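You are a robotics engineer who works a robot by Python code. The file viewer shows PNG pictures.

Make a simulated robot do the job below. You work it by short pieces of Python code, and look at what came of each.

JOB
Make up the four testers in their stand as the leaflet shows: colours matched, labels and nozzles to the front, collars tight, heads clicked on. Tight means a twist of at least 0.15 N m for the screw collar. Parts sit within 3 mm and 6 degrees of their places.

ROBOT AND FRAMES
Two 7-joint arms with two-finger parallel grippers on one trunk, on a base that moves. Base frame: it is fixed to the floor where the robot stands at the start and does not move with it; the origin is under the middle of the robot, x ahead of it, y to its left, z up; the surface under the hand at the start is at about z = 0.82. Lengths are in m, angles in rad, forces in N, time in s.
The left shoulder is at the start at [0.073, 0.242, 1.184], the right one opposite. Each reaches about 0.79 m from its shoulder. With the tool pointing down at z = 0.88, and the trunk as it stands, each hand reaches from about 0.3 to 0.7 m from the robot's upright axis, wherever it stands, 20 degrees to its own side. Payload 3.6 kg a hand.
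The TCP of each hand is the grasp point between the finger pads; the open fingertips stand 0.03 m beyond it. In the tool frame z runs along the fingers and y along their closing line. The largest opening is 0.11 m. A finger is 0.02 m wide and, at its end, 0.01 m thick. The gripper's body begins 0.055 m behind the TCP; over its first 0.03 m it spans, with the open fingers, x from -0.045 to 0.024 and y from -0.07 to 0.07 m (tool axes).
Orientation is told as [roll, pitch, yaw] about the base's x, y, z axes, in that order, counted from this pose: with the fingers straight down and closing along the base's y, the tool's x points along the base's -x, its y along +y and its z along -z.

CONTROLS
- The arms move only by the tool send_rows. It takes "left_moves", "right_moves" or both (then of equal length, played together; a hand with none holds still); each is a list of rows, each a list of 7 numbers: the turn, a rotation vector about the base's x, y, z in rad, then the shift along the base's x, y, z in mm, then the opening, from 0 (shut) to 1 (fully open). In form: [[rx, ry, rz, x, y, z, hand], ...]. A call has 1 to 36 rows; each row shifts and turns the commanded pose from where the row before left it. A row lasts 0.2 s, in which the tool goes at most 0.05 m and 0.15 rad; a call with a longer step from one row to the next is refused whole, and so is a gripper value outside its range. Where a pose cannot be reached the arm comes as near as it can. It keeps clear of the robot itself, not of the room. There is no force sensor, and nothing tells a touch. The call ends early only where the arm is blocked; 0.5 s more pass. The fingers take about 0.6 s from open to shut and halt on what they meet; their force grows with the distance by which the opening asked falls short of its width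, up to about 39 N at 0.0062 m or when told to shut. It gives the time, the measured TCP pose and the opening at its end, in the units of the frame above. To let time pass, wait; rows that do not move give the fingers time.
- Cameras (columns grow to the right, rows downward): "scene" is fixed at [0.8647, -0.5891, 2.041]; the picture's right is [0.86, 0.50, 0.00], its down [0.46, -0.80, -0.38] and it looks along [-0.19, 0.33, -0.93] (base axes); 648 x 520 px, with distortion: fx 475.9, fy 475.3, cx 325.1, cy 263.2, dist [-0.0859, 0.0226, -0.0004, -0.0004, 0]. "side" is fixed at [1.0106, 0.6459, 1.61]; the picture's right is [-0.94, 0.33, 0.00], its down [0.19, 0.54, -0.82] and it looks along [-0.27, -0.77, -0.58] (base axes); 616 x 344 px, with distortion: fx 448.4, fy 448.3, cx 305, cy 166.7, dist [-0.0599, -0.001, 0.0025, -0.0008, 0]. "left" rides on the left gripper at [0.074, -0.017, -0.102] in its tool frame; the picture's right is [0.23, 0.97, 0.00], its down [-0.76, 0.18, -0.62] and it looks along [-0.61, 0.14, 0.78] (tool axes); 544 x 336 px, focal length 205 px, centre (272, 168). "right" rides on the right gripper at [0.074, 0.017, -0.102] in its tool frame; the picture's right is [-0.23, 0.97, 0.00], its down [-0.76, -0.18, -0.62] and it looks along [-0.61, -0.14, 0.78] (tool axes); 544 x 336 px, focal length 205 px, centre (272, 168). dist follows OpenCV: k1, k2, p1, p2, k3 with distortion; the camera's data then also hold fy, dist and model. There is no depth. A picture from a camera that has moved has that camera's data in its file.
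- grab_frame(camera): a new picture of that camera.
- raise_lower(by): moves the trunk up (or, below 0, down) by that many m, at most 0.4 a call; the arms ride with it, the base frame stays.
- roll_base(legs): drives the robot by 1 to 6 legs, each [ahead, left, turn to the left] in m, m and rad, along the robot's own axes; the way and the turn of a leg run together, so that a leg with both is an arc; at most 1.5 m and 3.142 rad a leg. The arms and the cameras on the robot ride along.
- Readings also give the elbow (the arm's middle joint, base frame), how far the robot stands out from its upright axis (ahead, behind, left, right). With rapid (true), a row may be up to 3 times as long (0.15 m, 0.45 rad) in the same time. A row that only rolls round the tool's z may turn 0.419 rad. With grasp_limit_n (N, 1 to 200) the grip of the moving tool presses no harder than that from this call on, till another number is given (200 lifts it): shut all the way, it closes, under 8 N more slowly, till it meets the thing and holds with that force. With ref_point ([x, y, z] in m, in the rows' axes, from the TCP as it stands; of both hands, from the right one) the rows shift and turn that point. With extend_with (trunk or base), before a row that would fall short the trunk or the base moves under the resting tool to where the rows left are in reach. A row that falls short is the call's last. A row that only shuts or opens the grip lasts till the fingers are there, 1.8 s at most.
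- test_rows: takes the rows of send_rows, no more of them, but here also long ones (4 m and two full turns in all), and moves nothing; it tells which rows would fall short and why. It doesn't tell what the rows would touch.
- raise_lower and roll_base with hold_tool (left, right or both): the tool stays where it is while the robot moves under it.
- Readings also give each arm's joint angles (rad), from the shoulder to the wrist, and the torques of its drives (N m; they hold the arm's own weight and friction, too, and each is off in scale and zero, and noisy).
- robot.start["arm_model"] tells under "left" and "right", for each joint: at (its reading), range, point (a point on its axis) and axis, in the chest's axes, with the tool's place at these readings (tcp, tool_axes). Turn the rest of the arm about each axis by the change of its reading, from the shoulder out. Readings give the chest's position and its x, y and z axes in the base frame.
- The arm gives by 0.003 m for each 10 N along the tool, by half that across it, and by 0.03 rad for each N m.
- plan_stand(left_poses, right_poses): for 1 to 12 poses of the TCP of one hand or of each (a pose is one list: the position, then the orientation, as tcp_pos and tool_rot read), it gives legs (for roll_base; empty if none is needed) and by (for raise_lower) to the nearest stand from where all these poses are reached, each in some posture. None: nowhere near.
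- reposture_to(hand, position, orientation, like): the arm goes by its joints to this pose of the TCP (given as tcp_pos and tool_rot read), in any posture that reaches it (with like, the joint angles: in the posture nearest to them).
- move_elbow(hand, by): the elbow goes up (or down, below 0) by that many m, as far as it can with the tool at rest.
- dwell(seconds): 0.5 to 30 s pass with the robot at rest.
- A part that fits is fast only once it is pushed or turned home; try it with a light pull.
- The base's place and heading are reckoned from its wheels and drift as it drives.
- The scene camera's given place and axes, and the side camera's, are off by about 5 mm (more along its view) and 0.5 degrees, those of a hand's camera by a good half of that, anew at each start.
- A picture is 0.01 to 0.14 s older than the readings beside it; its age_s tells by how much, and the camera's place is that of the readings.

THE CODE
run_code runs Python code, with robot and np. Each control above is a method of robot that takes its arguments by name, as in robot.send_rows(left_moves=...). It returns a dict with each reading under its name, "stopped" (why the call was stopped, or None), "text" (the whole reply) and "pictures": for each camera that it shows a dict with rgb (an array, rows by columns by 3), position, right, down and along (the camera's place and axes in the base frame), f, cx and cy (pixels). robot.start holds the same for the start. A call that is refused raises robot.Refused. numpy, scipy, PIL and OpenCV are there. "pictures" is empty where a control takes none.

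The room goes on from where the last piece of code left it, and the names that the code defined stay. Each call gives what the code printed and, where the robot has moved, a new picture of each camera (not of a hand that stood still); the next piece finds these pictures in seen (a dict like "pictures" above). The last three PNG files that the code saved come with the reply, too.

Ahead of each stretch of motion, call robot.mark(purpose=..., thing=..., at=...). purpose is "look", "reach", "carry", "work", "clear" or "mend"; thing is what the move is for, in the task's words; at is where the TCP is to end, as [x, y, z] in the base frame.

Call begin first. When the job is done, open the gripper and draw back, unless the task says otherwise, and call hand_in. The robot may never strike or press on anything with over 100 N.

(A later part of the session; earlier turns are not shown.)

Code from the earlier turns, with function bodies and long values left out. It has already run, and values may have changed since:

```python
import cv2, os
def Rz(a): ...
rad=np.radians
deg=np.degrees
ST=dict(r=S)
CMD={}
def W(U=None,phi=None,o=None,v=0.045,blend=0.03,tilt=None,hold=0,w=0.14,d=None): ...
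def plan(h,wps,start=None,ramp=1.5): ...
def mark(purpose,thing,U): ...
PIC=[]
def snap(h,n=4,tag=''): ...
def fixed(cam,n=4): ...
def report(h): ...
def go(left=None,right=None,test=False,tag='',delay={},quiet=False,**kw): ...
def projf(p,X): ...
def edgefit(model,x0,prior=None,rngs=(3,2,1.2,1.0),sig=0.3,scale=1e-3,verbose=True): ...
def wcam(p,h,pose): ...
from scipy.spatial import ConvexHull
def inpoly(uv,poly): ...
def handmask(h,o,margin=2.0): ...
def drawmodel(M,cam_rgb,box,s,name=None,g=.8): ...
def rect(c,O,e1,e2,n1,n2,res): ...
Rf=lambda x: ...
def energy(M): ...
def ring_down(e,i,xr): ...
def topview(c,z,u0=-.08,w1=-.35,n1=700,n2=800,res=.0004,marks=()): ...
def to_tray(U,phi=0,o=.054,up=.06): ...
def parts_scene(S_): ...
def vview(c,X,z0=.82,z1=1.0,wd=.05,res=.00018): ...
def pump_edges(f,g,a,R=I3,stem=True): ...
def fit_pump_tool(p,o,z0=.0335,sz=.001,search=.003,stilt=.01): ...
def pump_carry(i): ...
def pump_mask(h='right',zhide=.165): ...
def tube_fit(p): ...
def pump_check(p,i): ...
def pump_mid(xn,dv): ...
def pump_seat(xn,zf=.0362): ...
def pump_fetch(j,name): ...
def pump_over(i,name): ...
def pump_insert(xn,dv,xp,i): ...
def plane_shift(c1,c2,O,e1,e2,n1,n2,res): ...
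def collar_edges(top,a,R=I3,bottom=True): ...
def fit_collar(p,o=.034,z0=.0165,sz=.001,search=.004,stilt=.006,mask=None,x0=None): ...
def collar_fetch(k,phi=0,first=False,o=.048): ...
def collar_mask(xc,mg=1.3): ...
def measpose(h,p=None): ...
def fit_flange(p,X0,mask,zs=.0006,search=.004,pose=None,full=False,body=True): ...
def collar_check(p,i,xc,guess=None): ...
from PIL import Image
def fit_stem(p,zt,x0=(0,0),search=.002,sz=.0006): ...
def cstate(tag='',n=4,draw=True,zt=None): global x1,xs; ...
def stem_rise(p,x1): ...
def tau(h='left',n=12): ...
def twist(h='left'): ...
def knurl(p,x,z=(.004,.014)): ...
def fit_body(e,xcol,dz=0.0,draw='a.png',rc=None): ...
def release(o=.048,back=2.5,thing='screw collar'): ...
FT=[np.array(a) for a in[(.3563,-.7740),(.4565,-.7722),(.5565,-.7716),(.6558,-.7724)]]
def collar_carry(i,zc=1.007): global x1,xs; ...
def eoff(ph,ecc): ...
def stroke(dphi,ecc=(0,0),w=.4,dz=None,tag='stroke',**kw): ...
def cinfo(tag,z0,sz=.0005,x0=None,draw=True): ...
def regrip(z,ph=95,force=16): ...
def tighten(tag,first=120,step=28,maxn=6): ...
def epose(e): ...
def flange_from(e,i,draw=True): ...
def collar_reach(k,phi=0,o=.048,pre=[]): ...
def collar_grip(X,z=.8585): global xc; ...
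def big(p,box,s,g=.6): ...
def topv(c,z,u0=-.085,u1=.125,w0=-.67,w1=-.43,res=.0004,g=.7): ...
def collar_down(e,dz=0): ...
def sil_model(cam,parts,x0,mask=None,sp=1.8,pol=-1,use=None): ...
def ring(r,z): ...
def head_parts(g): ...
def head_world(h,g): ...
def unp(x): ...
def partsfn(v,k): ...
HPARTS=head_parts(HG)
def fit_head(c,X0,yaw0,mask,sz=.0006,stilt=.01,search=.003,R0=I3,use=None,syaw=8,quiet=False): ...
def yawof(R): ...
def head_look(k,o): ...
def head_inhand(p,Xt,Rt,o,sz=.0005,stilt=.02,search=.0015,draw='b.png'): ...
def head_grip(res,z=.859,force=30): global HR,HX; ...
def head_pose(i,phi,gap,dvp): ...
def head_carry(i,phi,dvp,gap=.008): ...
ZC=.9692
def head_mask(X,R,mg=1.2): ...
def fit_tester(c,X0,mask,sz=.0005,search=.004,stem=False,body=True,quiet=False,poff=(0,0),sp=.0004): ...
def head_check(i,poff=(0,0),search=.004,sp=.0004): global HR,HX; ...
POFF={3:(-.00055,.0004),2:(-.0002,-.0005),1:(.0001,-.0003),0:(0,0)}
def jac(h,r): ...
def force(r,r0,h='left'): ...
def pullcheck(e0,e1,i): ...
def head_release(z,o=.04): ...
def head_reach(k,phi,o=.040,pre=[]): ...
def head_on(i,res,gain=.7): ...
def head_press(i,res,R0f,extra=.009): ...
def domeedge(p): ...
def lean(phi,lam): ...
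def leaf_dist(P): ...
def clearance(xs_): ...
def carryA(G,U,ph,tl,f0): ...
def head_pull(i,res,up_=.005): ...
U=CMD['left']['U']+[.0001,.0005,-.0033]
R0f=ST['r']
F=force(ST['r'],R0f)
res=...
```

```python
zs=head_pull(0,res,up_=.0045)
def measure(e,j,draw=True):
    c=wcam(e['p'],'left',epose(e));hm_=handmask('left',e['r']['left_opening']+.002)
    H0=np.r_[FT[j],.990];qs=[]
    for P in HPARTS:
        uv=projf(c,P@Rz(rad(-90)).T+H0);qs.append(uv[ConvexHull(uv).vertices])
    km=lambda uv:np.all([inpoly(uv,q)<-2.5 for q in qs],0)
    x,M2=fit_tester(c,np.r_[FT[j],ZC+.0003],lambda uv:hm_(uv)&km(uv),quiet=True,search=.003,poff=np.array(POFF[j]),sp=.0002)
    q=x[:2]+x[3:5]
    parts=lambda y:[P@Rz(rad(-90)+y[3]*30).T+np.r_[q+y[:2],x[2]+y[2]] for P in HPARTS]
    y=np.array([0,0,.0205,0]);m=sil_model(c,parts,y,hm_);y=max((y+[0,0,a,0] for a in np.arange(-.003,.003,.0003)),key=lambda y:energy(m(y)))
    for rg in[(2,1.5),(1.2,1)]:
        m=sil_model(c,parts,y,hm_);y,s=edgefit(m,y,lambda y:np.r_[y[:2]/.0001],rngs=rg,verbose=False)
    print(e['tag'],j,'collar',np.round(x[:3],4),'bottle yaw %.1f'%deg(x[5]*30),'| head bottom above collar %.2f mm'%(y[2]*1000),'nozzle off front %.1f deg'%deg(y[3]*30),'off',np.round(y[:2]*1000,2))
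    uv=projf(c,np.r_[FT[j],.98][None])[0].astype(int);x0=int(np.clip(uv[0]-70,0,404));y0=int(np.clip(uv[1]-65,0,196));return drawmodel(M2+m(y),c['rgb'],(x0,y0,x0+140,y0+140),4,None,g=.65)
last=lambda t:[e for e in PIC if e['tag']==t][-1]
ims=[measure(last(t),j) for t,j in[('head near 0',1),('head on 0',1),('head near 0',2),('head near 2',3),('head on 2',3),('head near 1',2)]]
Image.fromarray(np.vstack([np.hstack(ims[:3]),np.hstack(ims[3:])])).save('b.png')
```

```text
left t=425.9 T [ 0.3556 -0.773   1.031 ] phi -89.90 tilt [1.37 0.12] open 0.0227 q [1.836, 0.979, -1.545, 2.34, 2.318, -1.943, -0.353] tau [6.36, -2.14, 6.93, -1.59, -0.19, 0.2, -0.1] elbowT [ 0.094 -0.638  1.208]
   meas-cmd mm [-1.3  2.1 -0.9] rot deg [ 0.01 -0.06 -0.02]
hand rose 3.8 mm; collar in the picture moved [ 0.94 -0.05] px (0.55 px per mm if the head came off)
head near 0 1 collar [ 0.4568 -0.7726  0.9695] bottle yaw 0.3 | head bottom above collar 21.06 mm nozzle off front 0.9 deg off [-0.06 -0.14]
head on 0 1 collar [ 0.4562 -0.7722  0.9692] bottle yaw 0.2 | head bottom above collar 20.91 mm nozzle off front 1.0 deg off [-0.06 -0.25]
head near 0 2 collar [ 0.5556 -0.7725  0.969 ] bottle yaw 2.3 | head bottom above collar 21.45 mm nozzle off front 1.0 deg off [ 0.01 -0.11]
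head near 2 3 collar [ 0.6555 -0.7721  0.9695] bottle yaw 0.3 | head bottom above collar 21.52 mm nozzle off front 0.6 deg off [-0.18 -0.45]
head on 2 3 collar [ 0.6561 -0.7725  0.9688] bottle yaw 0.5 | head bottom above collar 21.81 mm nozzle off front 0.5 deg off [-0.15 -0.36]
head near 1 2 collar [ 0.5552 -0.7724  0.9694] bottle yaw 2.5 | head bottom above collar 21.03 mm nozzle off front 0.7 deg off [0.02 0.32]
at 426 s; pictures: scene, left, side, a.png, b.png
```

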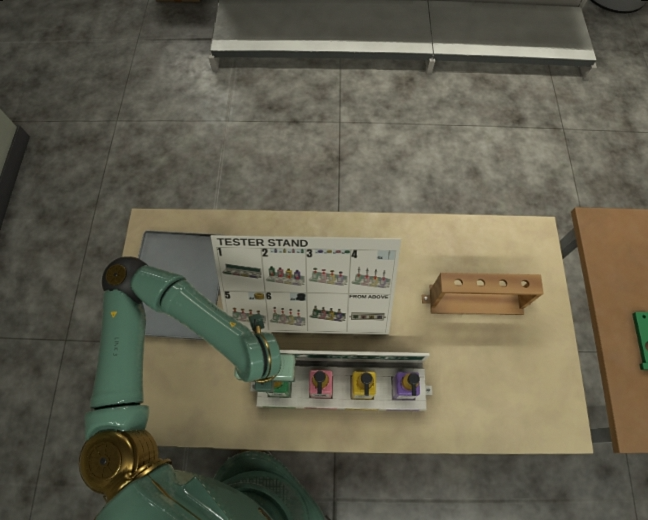

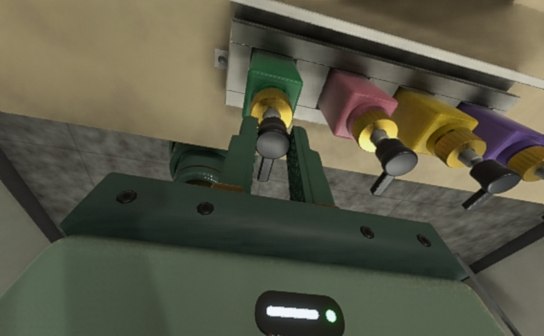

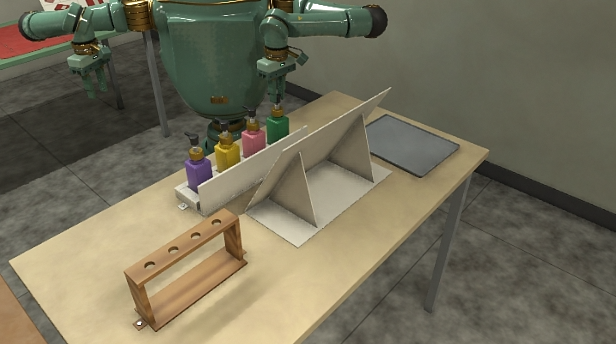

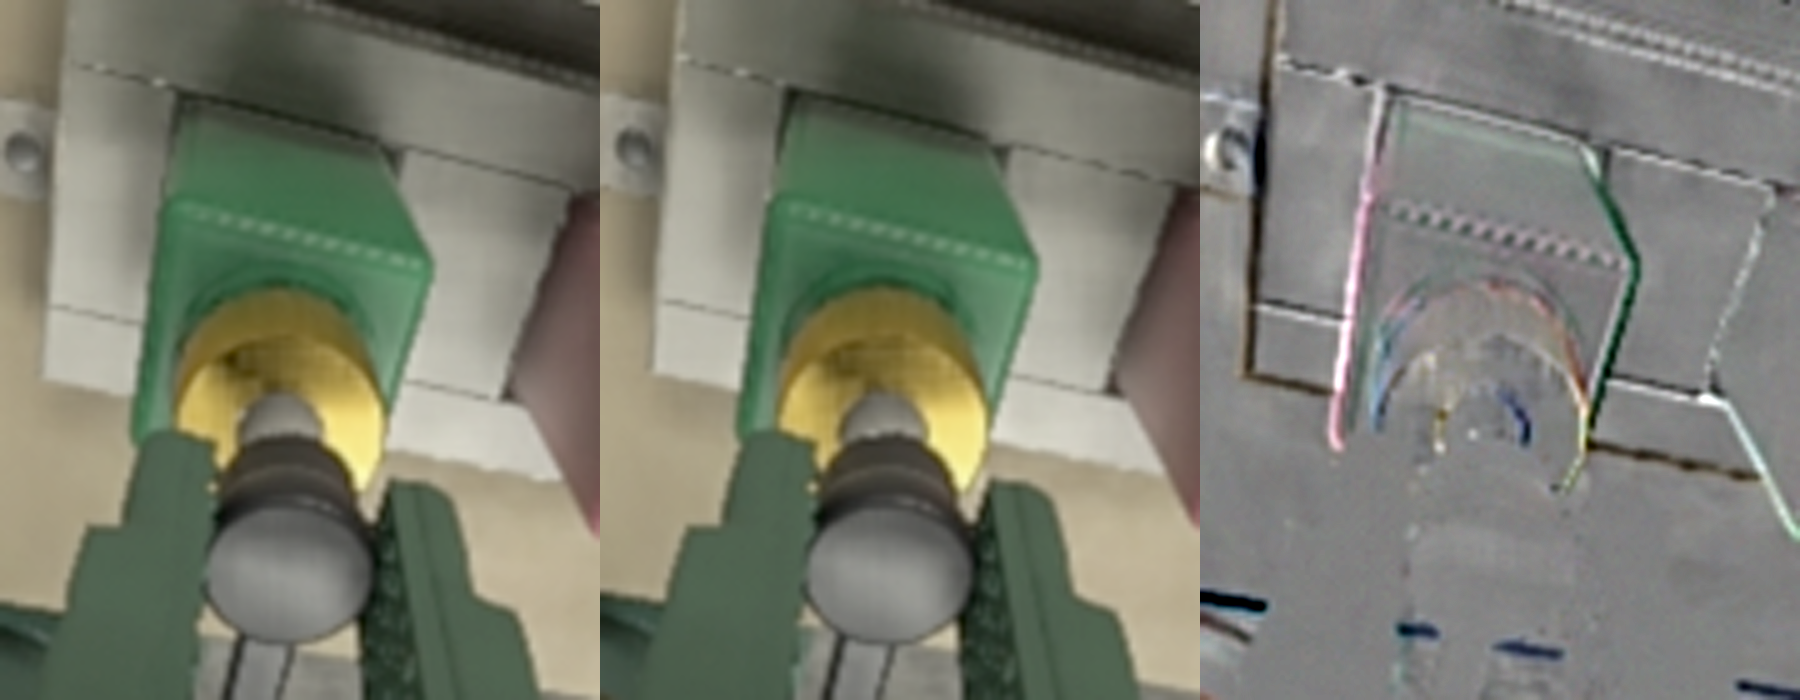

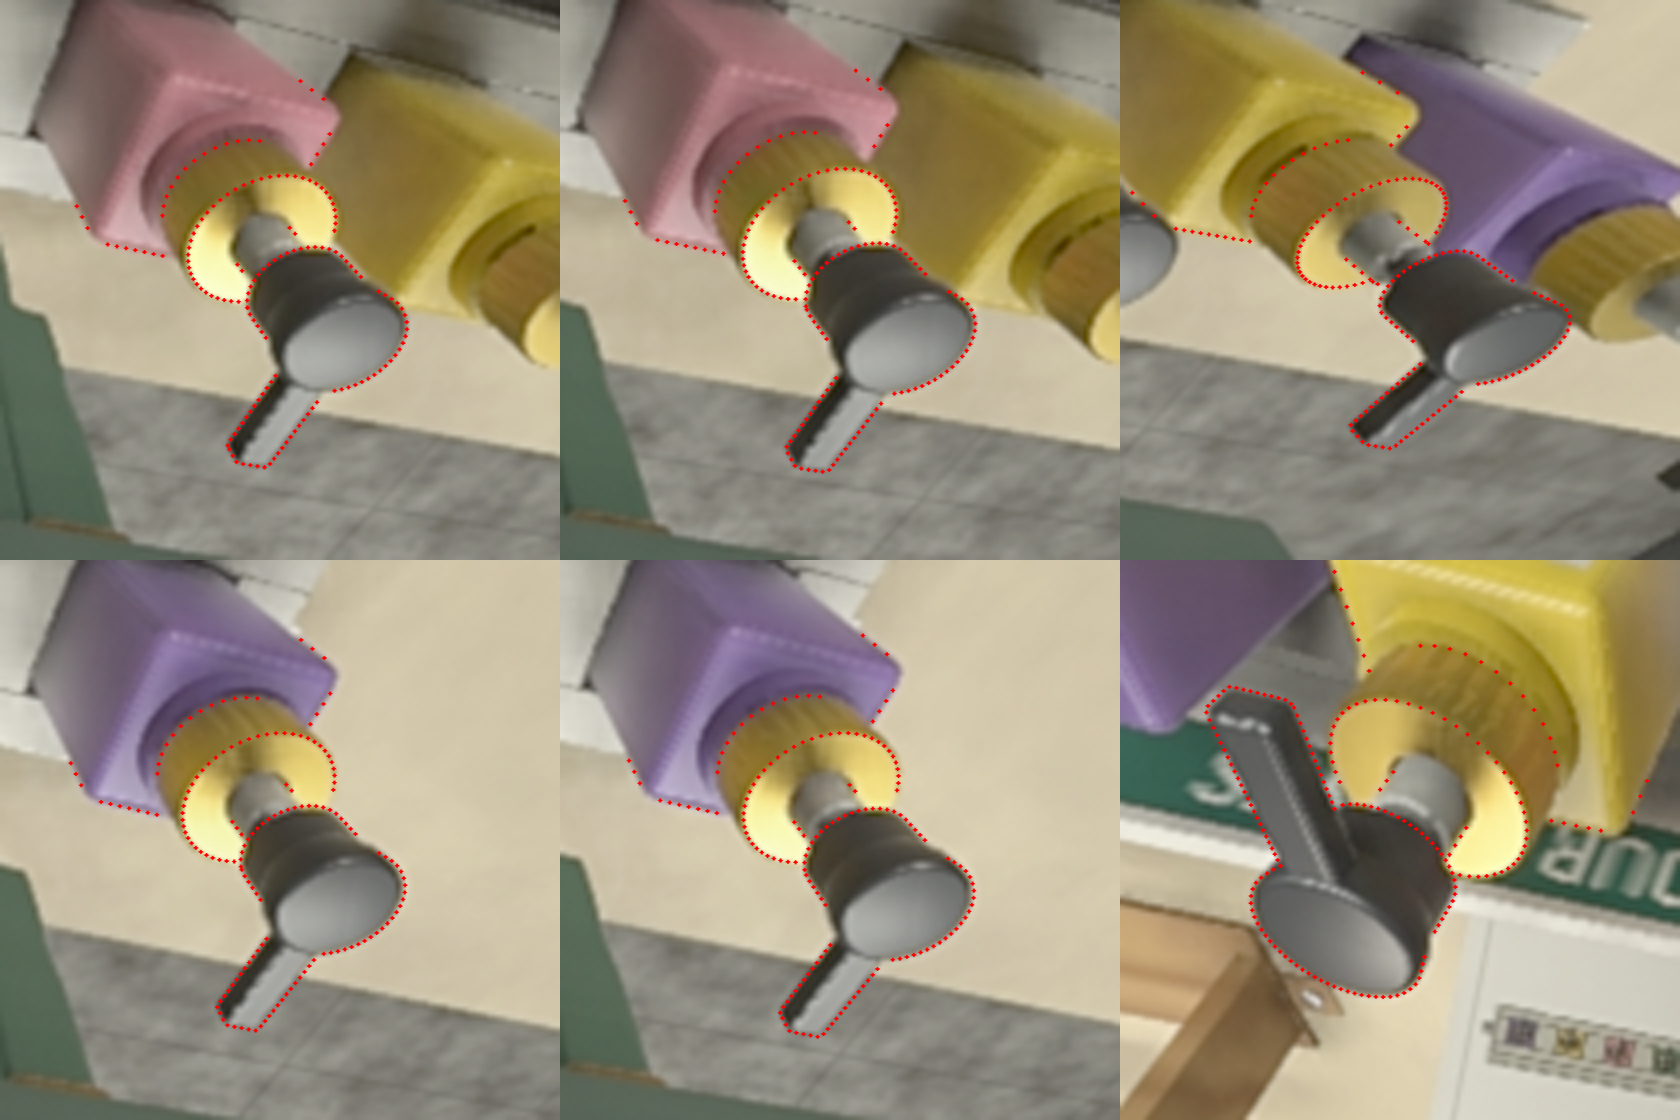

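```python
s=CMD['left']['U'];Uend=np.array([.17,-.655,1.10])
wp=[W([s[0],s[1],zs-.0012],v=.003,hold=1),W(o=.05),W([s[0],s[1],1.085],v=.03,blend=.02),W(Uend,tilt=[0,0,0],blend=-1)]
print(clearance(plan('left',wp)).min(0))
if go(left=wp,test=True):
    mark('clear','head',Uend);go(left=wp,tag='draw back',grasp_limit_n=200)
    p=snap('left',tag='end')
    sc=fixed('scene',8);sd=fixed('side',8)
    Image.fromarray(np.vstack([big(sc,(240,335,445,425),6,.8),big(sd,(140,85,345,230),6,.8)])).save('a.png')
    Image.fromarray(big(p,(272,0,544,200),4,.7)).save('b.png')
```

```text
[0.1584 0.1622 0.1293 0.1084]
15 rows; every row is in reach
left t=430.1 T [ 0.1712 -0.6526  1.101 ] phi -89.96 tilt [-0.17  0.17] open 0.0496 q [2.019, 1.637, -1.449, 2.224, 2.777, -2.47, -0.761] tau [1.74, -5.41, 6.57, -1.94, -0.18, 0.23, -0.11] elbowT [-0.089 -0.723  1.189]
   meas-cmd mm [1.2 2.4 1. ] rot deg [ 0.17  0.17 -0.08]
at 430 s; pictures: scene, left, side, a.png, b.png
```

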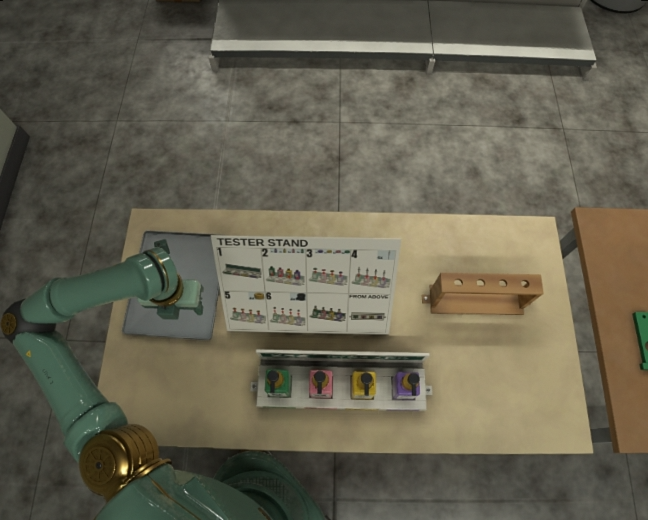

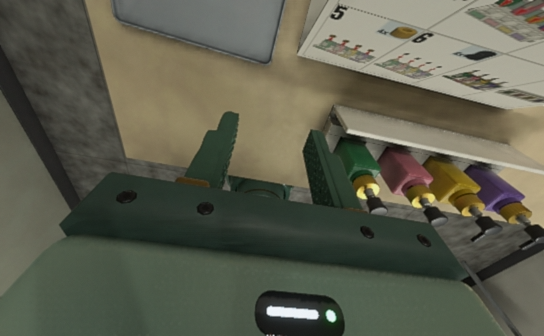

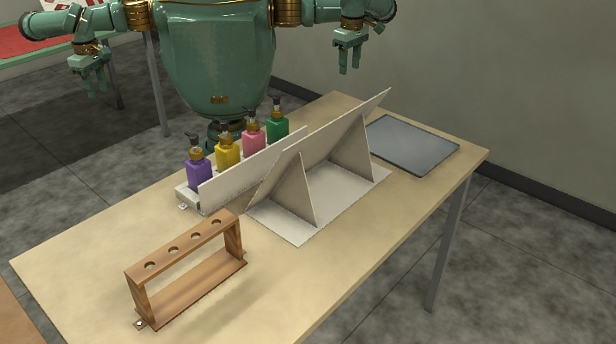

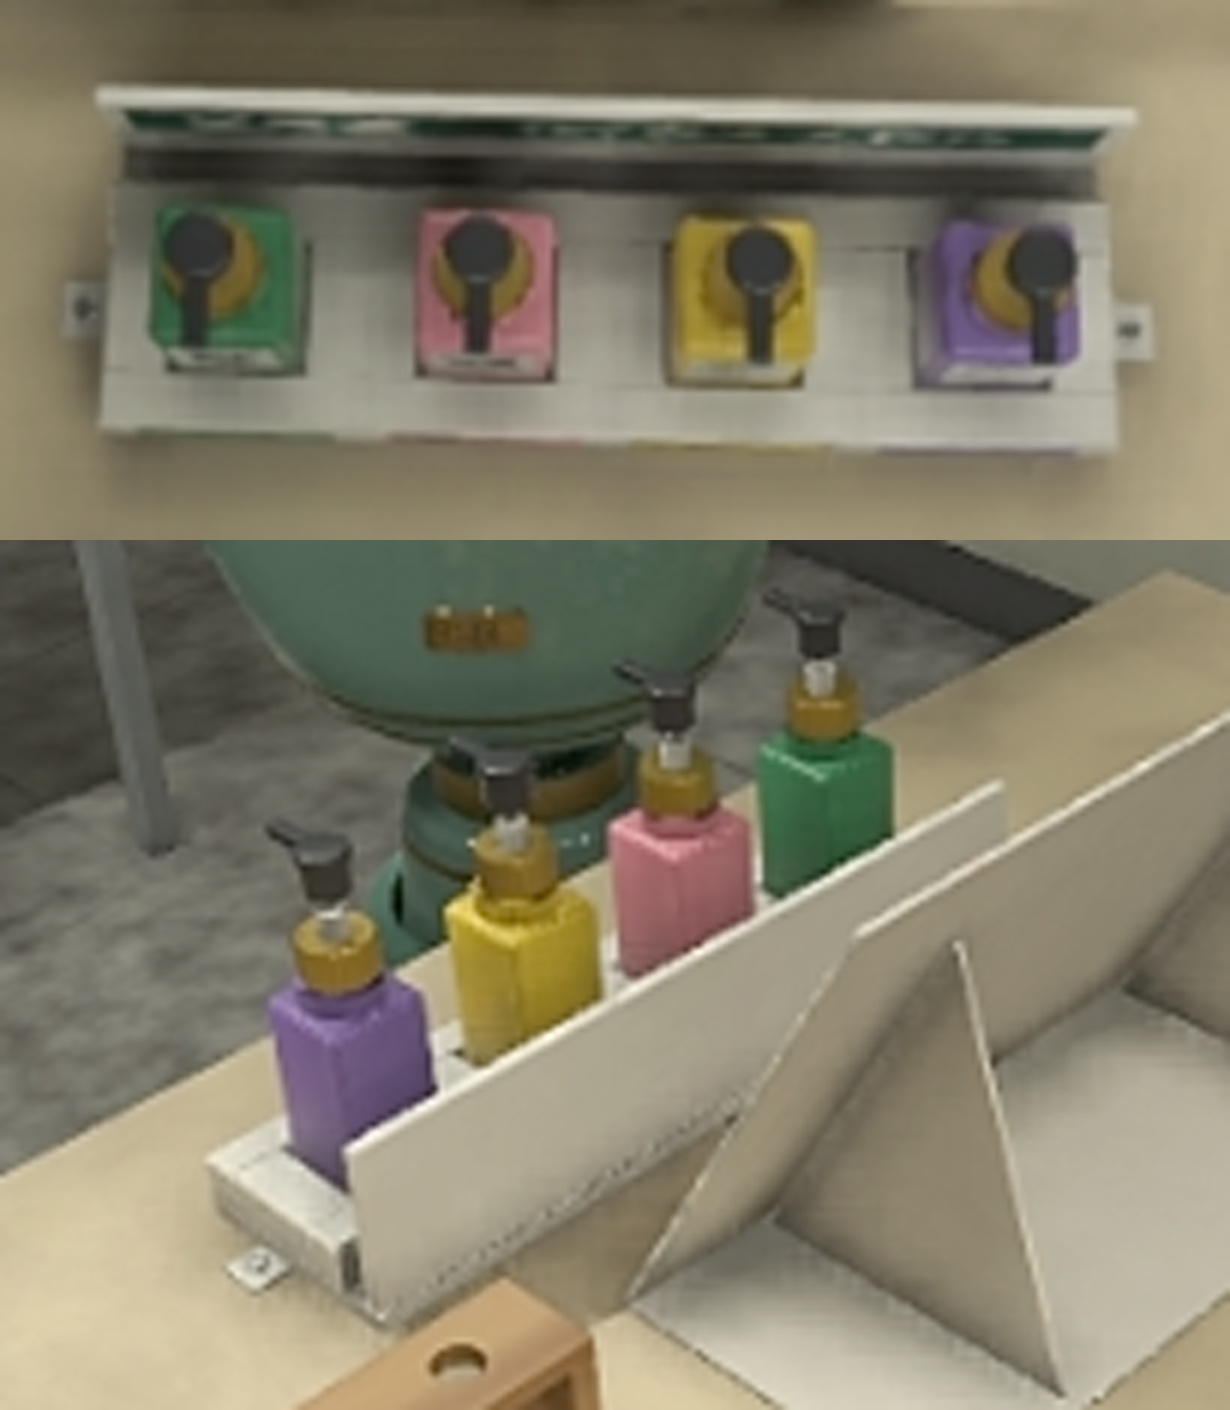

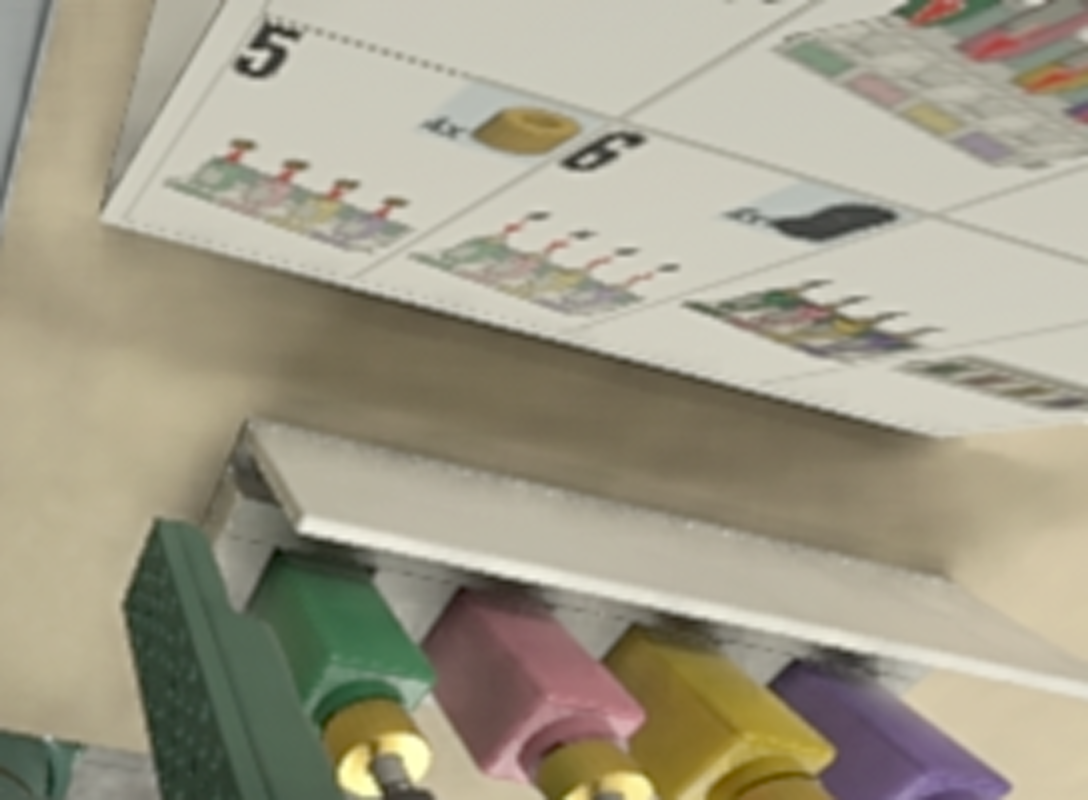

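```python
ims=[]
for tag,j in[('head over 0',0),('head near 0',1),('head over 2',2),('head near 2',3)]:
    e=last(tag);c=wcam(e['p'],'left',epose(e));hm_=handmask('left',e['r']['left_opening']+.002)
    qs=[]
    for P in HPARTS:
        uv=projf(c,P@Rz(rad(-90)).T+np.r_[FT[j],.990 if tag[5]=='n' else 1.007]);qs.append(uv[ConvexHull(uv).vertices])
    km=lambda uv:np.all([inpoly(uv,q)<-2.5 for q in qs],0)
    x,_=fit_tester(c,np.r_[FT[j],ZC+.0003],lambda uv:hm_(uv)&km(uv),quiet=True,search=.003,poff=np.array(POFF[j]),sp=.0002)
    im=rect(c,np.array([x[0]-.032,x[1]+.032,.947]),np.array([1,0,0.]),np.array([0,-1,0.]),400,400,.00016);im=(255*(im/255.)**.7).astype(np.uint8).copy()
    for r_,col in((.0131,(0,0,255)),(.021,(255,0,0))):
        for a in rad(np.arange(0,360,12)): cv2.circle(im,(int(200+r_/.00016*np.cos(a)),int(200+r_/.00016*np.sin(a))),1,col,-1)
    ims.append(im)
ims2=[]
for tag,j in[('hover0 again',0),('collar over 1',1),('collar over 2',2),('collar over 3',3)]:
    e=last(tag);c=wcam(e['p'],'left',epose(e))
    im=rect(c,np.array([FT[j][0]-.032,FT[j][1]+.0325,.947]),np.array([1,0,0.]),np.array([0,-1,0.]),400,400,.00016);im=(255*(im/255.)**.7).astype(np.uint8).copy()
    for r_,col in((.0131,(0,0,255)),(.021,(255,0,0))):
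        for a in rad(np.arange(0,360,12)): cv2.circle(im,(int(200+r_/.00016*np.cos(a)),int(200+r_/.00016*np.sin(a))),1,col,-1)
    ims2.append(im)
Image.fromarray(np.vstack([np.hstack(ims),np.hstack(ims2)])).save('a.png')
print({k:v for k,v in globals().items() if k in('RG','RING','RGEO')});report('right')
```

```text
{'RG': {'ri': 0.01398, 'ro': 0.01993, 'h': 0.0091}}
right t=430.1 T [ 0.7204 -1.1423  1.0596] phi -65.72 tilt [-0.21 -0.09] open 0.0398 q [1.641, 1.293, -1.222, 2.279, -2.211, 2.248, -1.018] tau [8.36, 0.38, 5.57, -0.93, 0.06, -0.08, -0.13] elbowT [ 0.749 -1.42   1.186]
at 430 s; pictures: a.png
```

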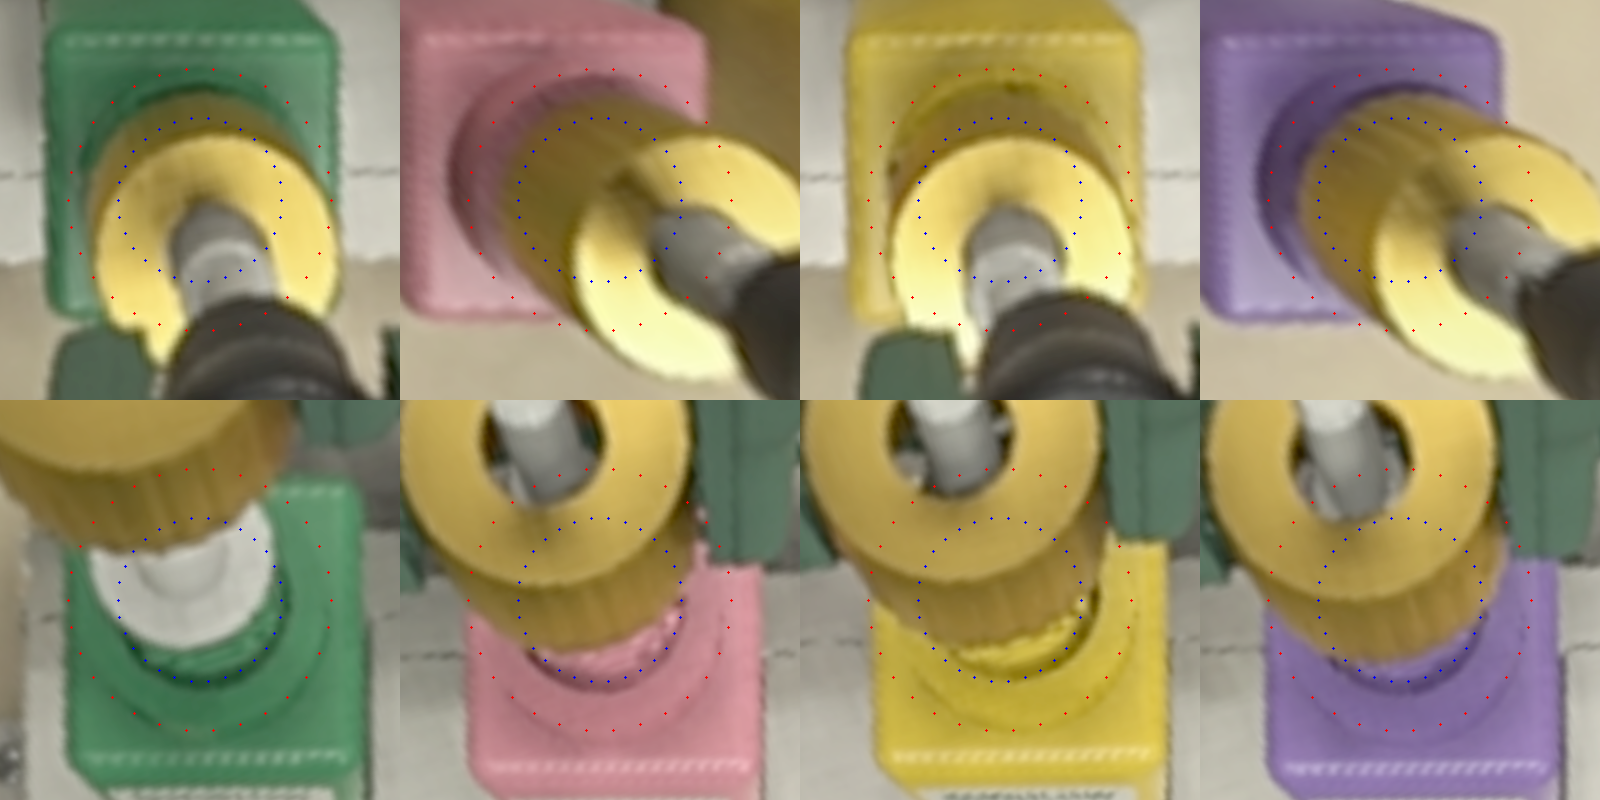

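Request:
hand_in()

```text
Handed in.
```

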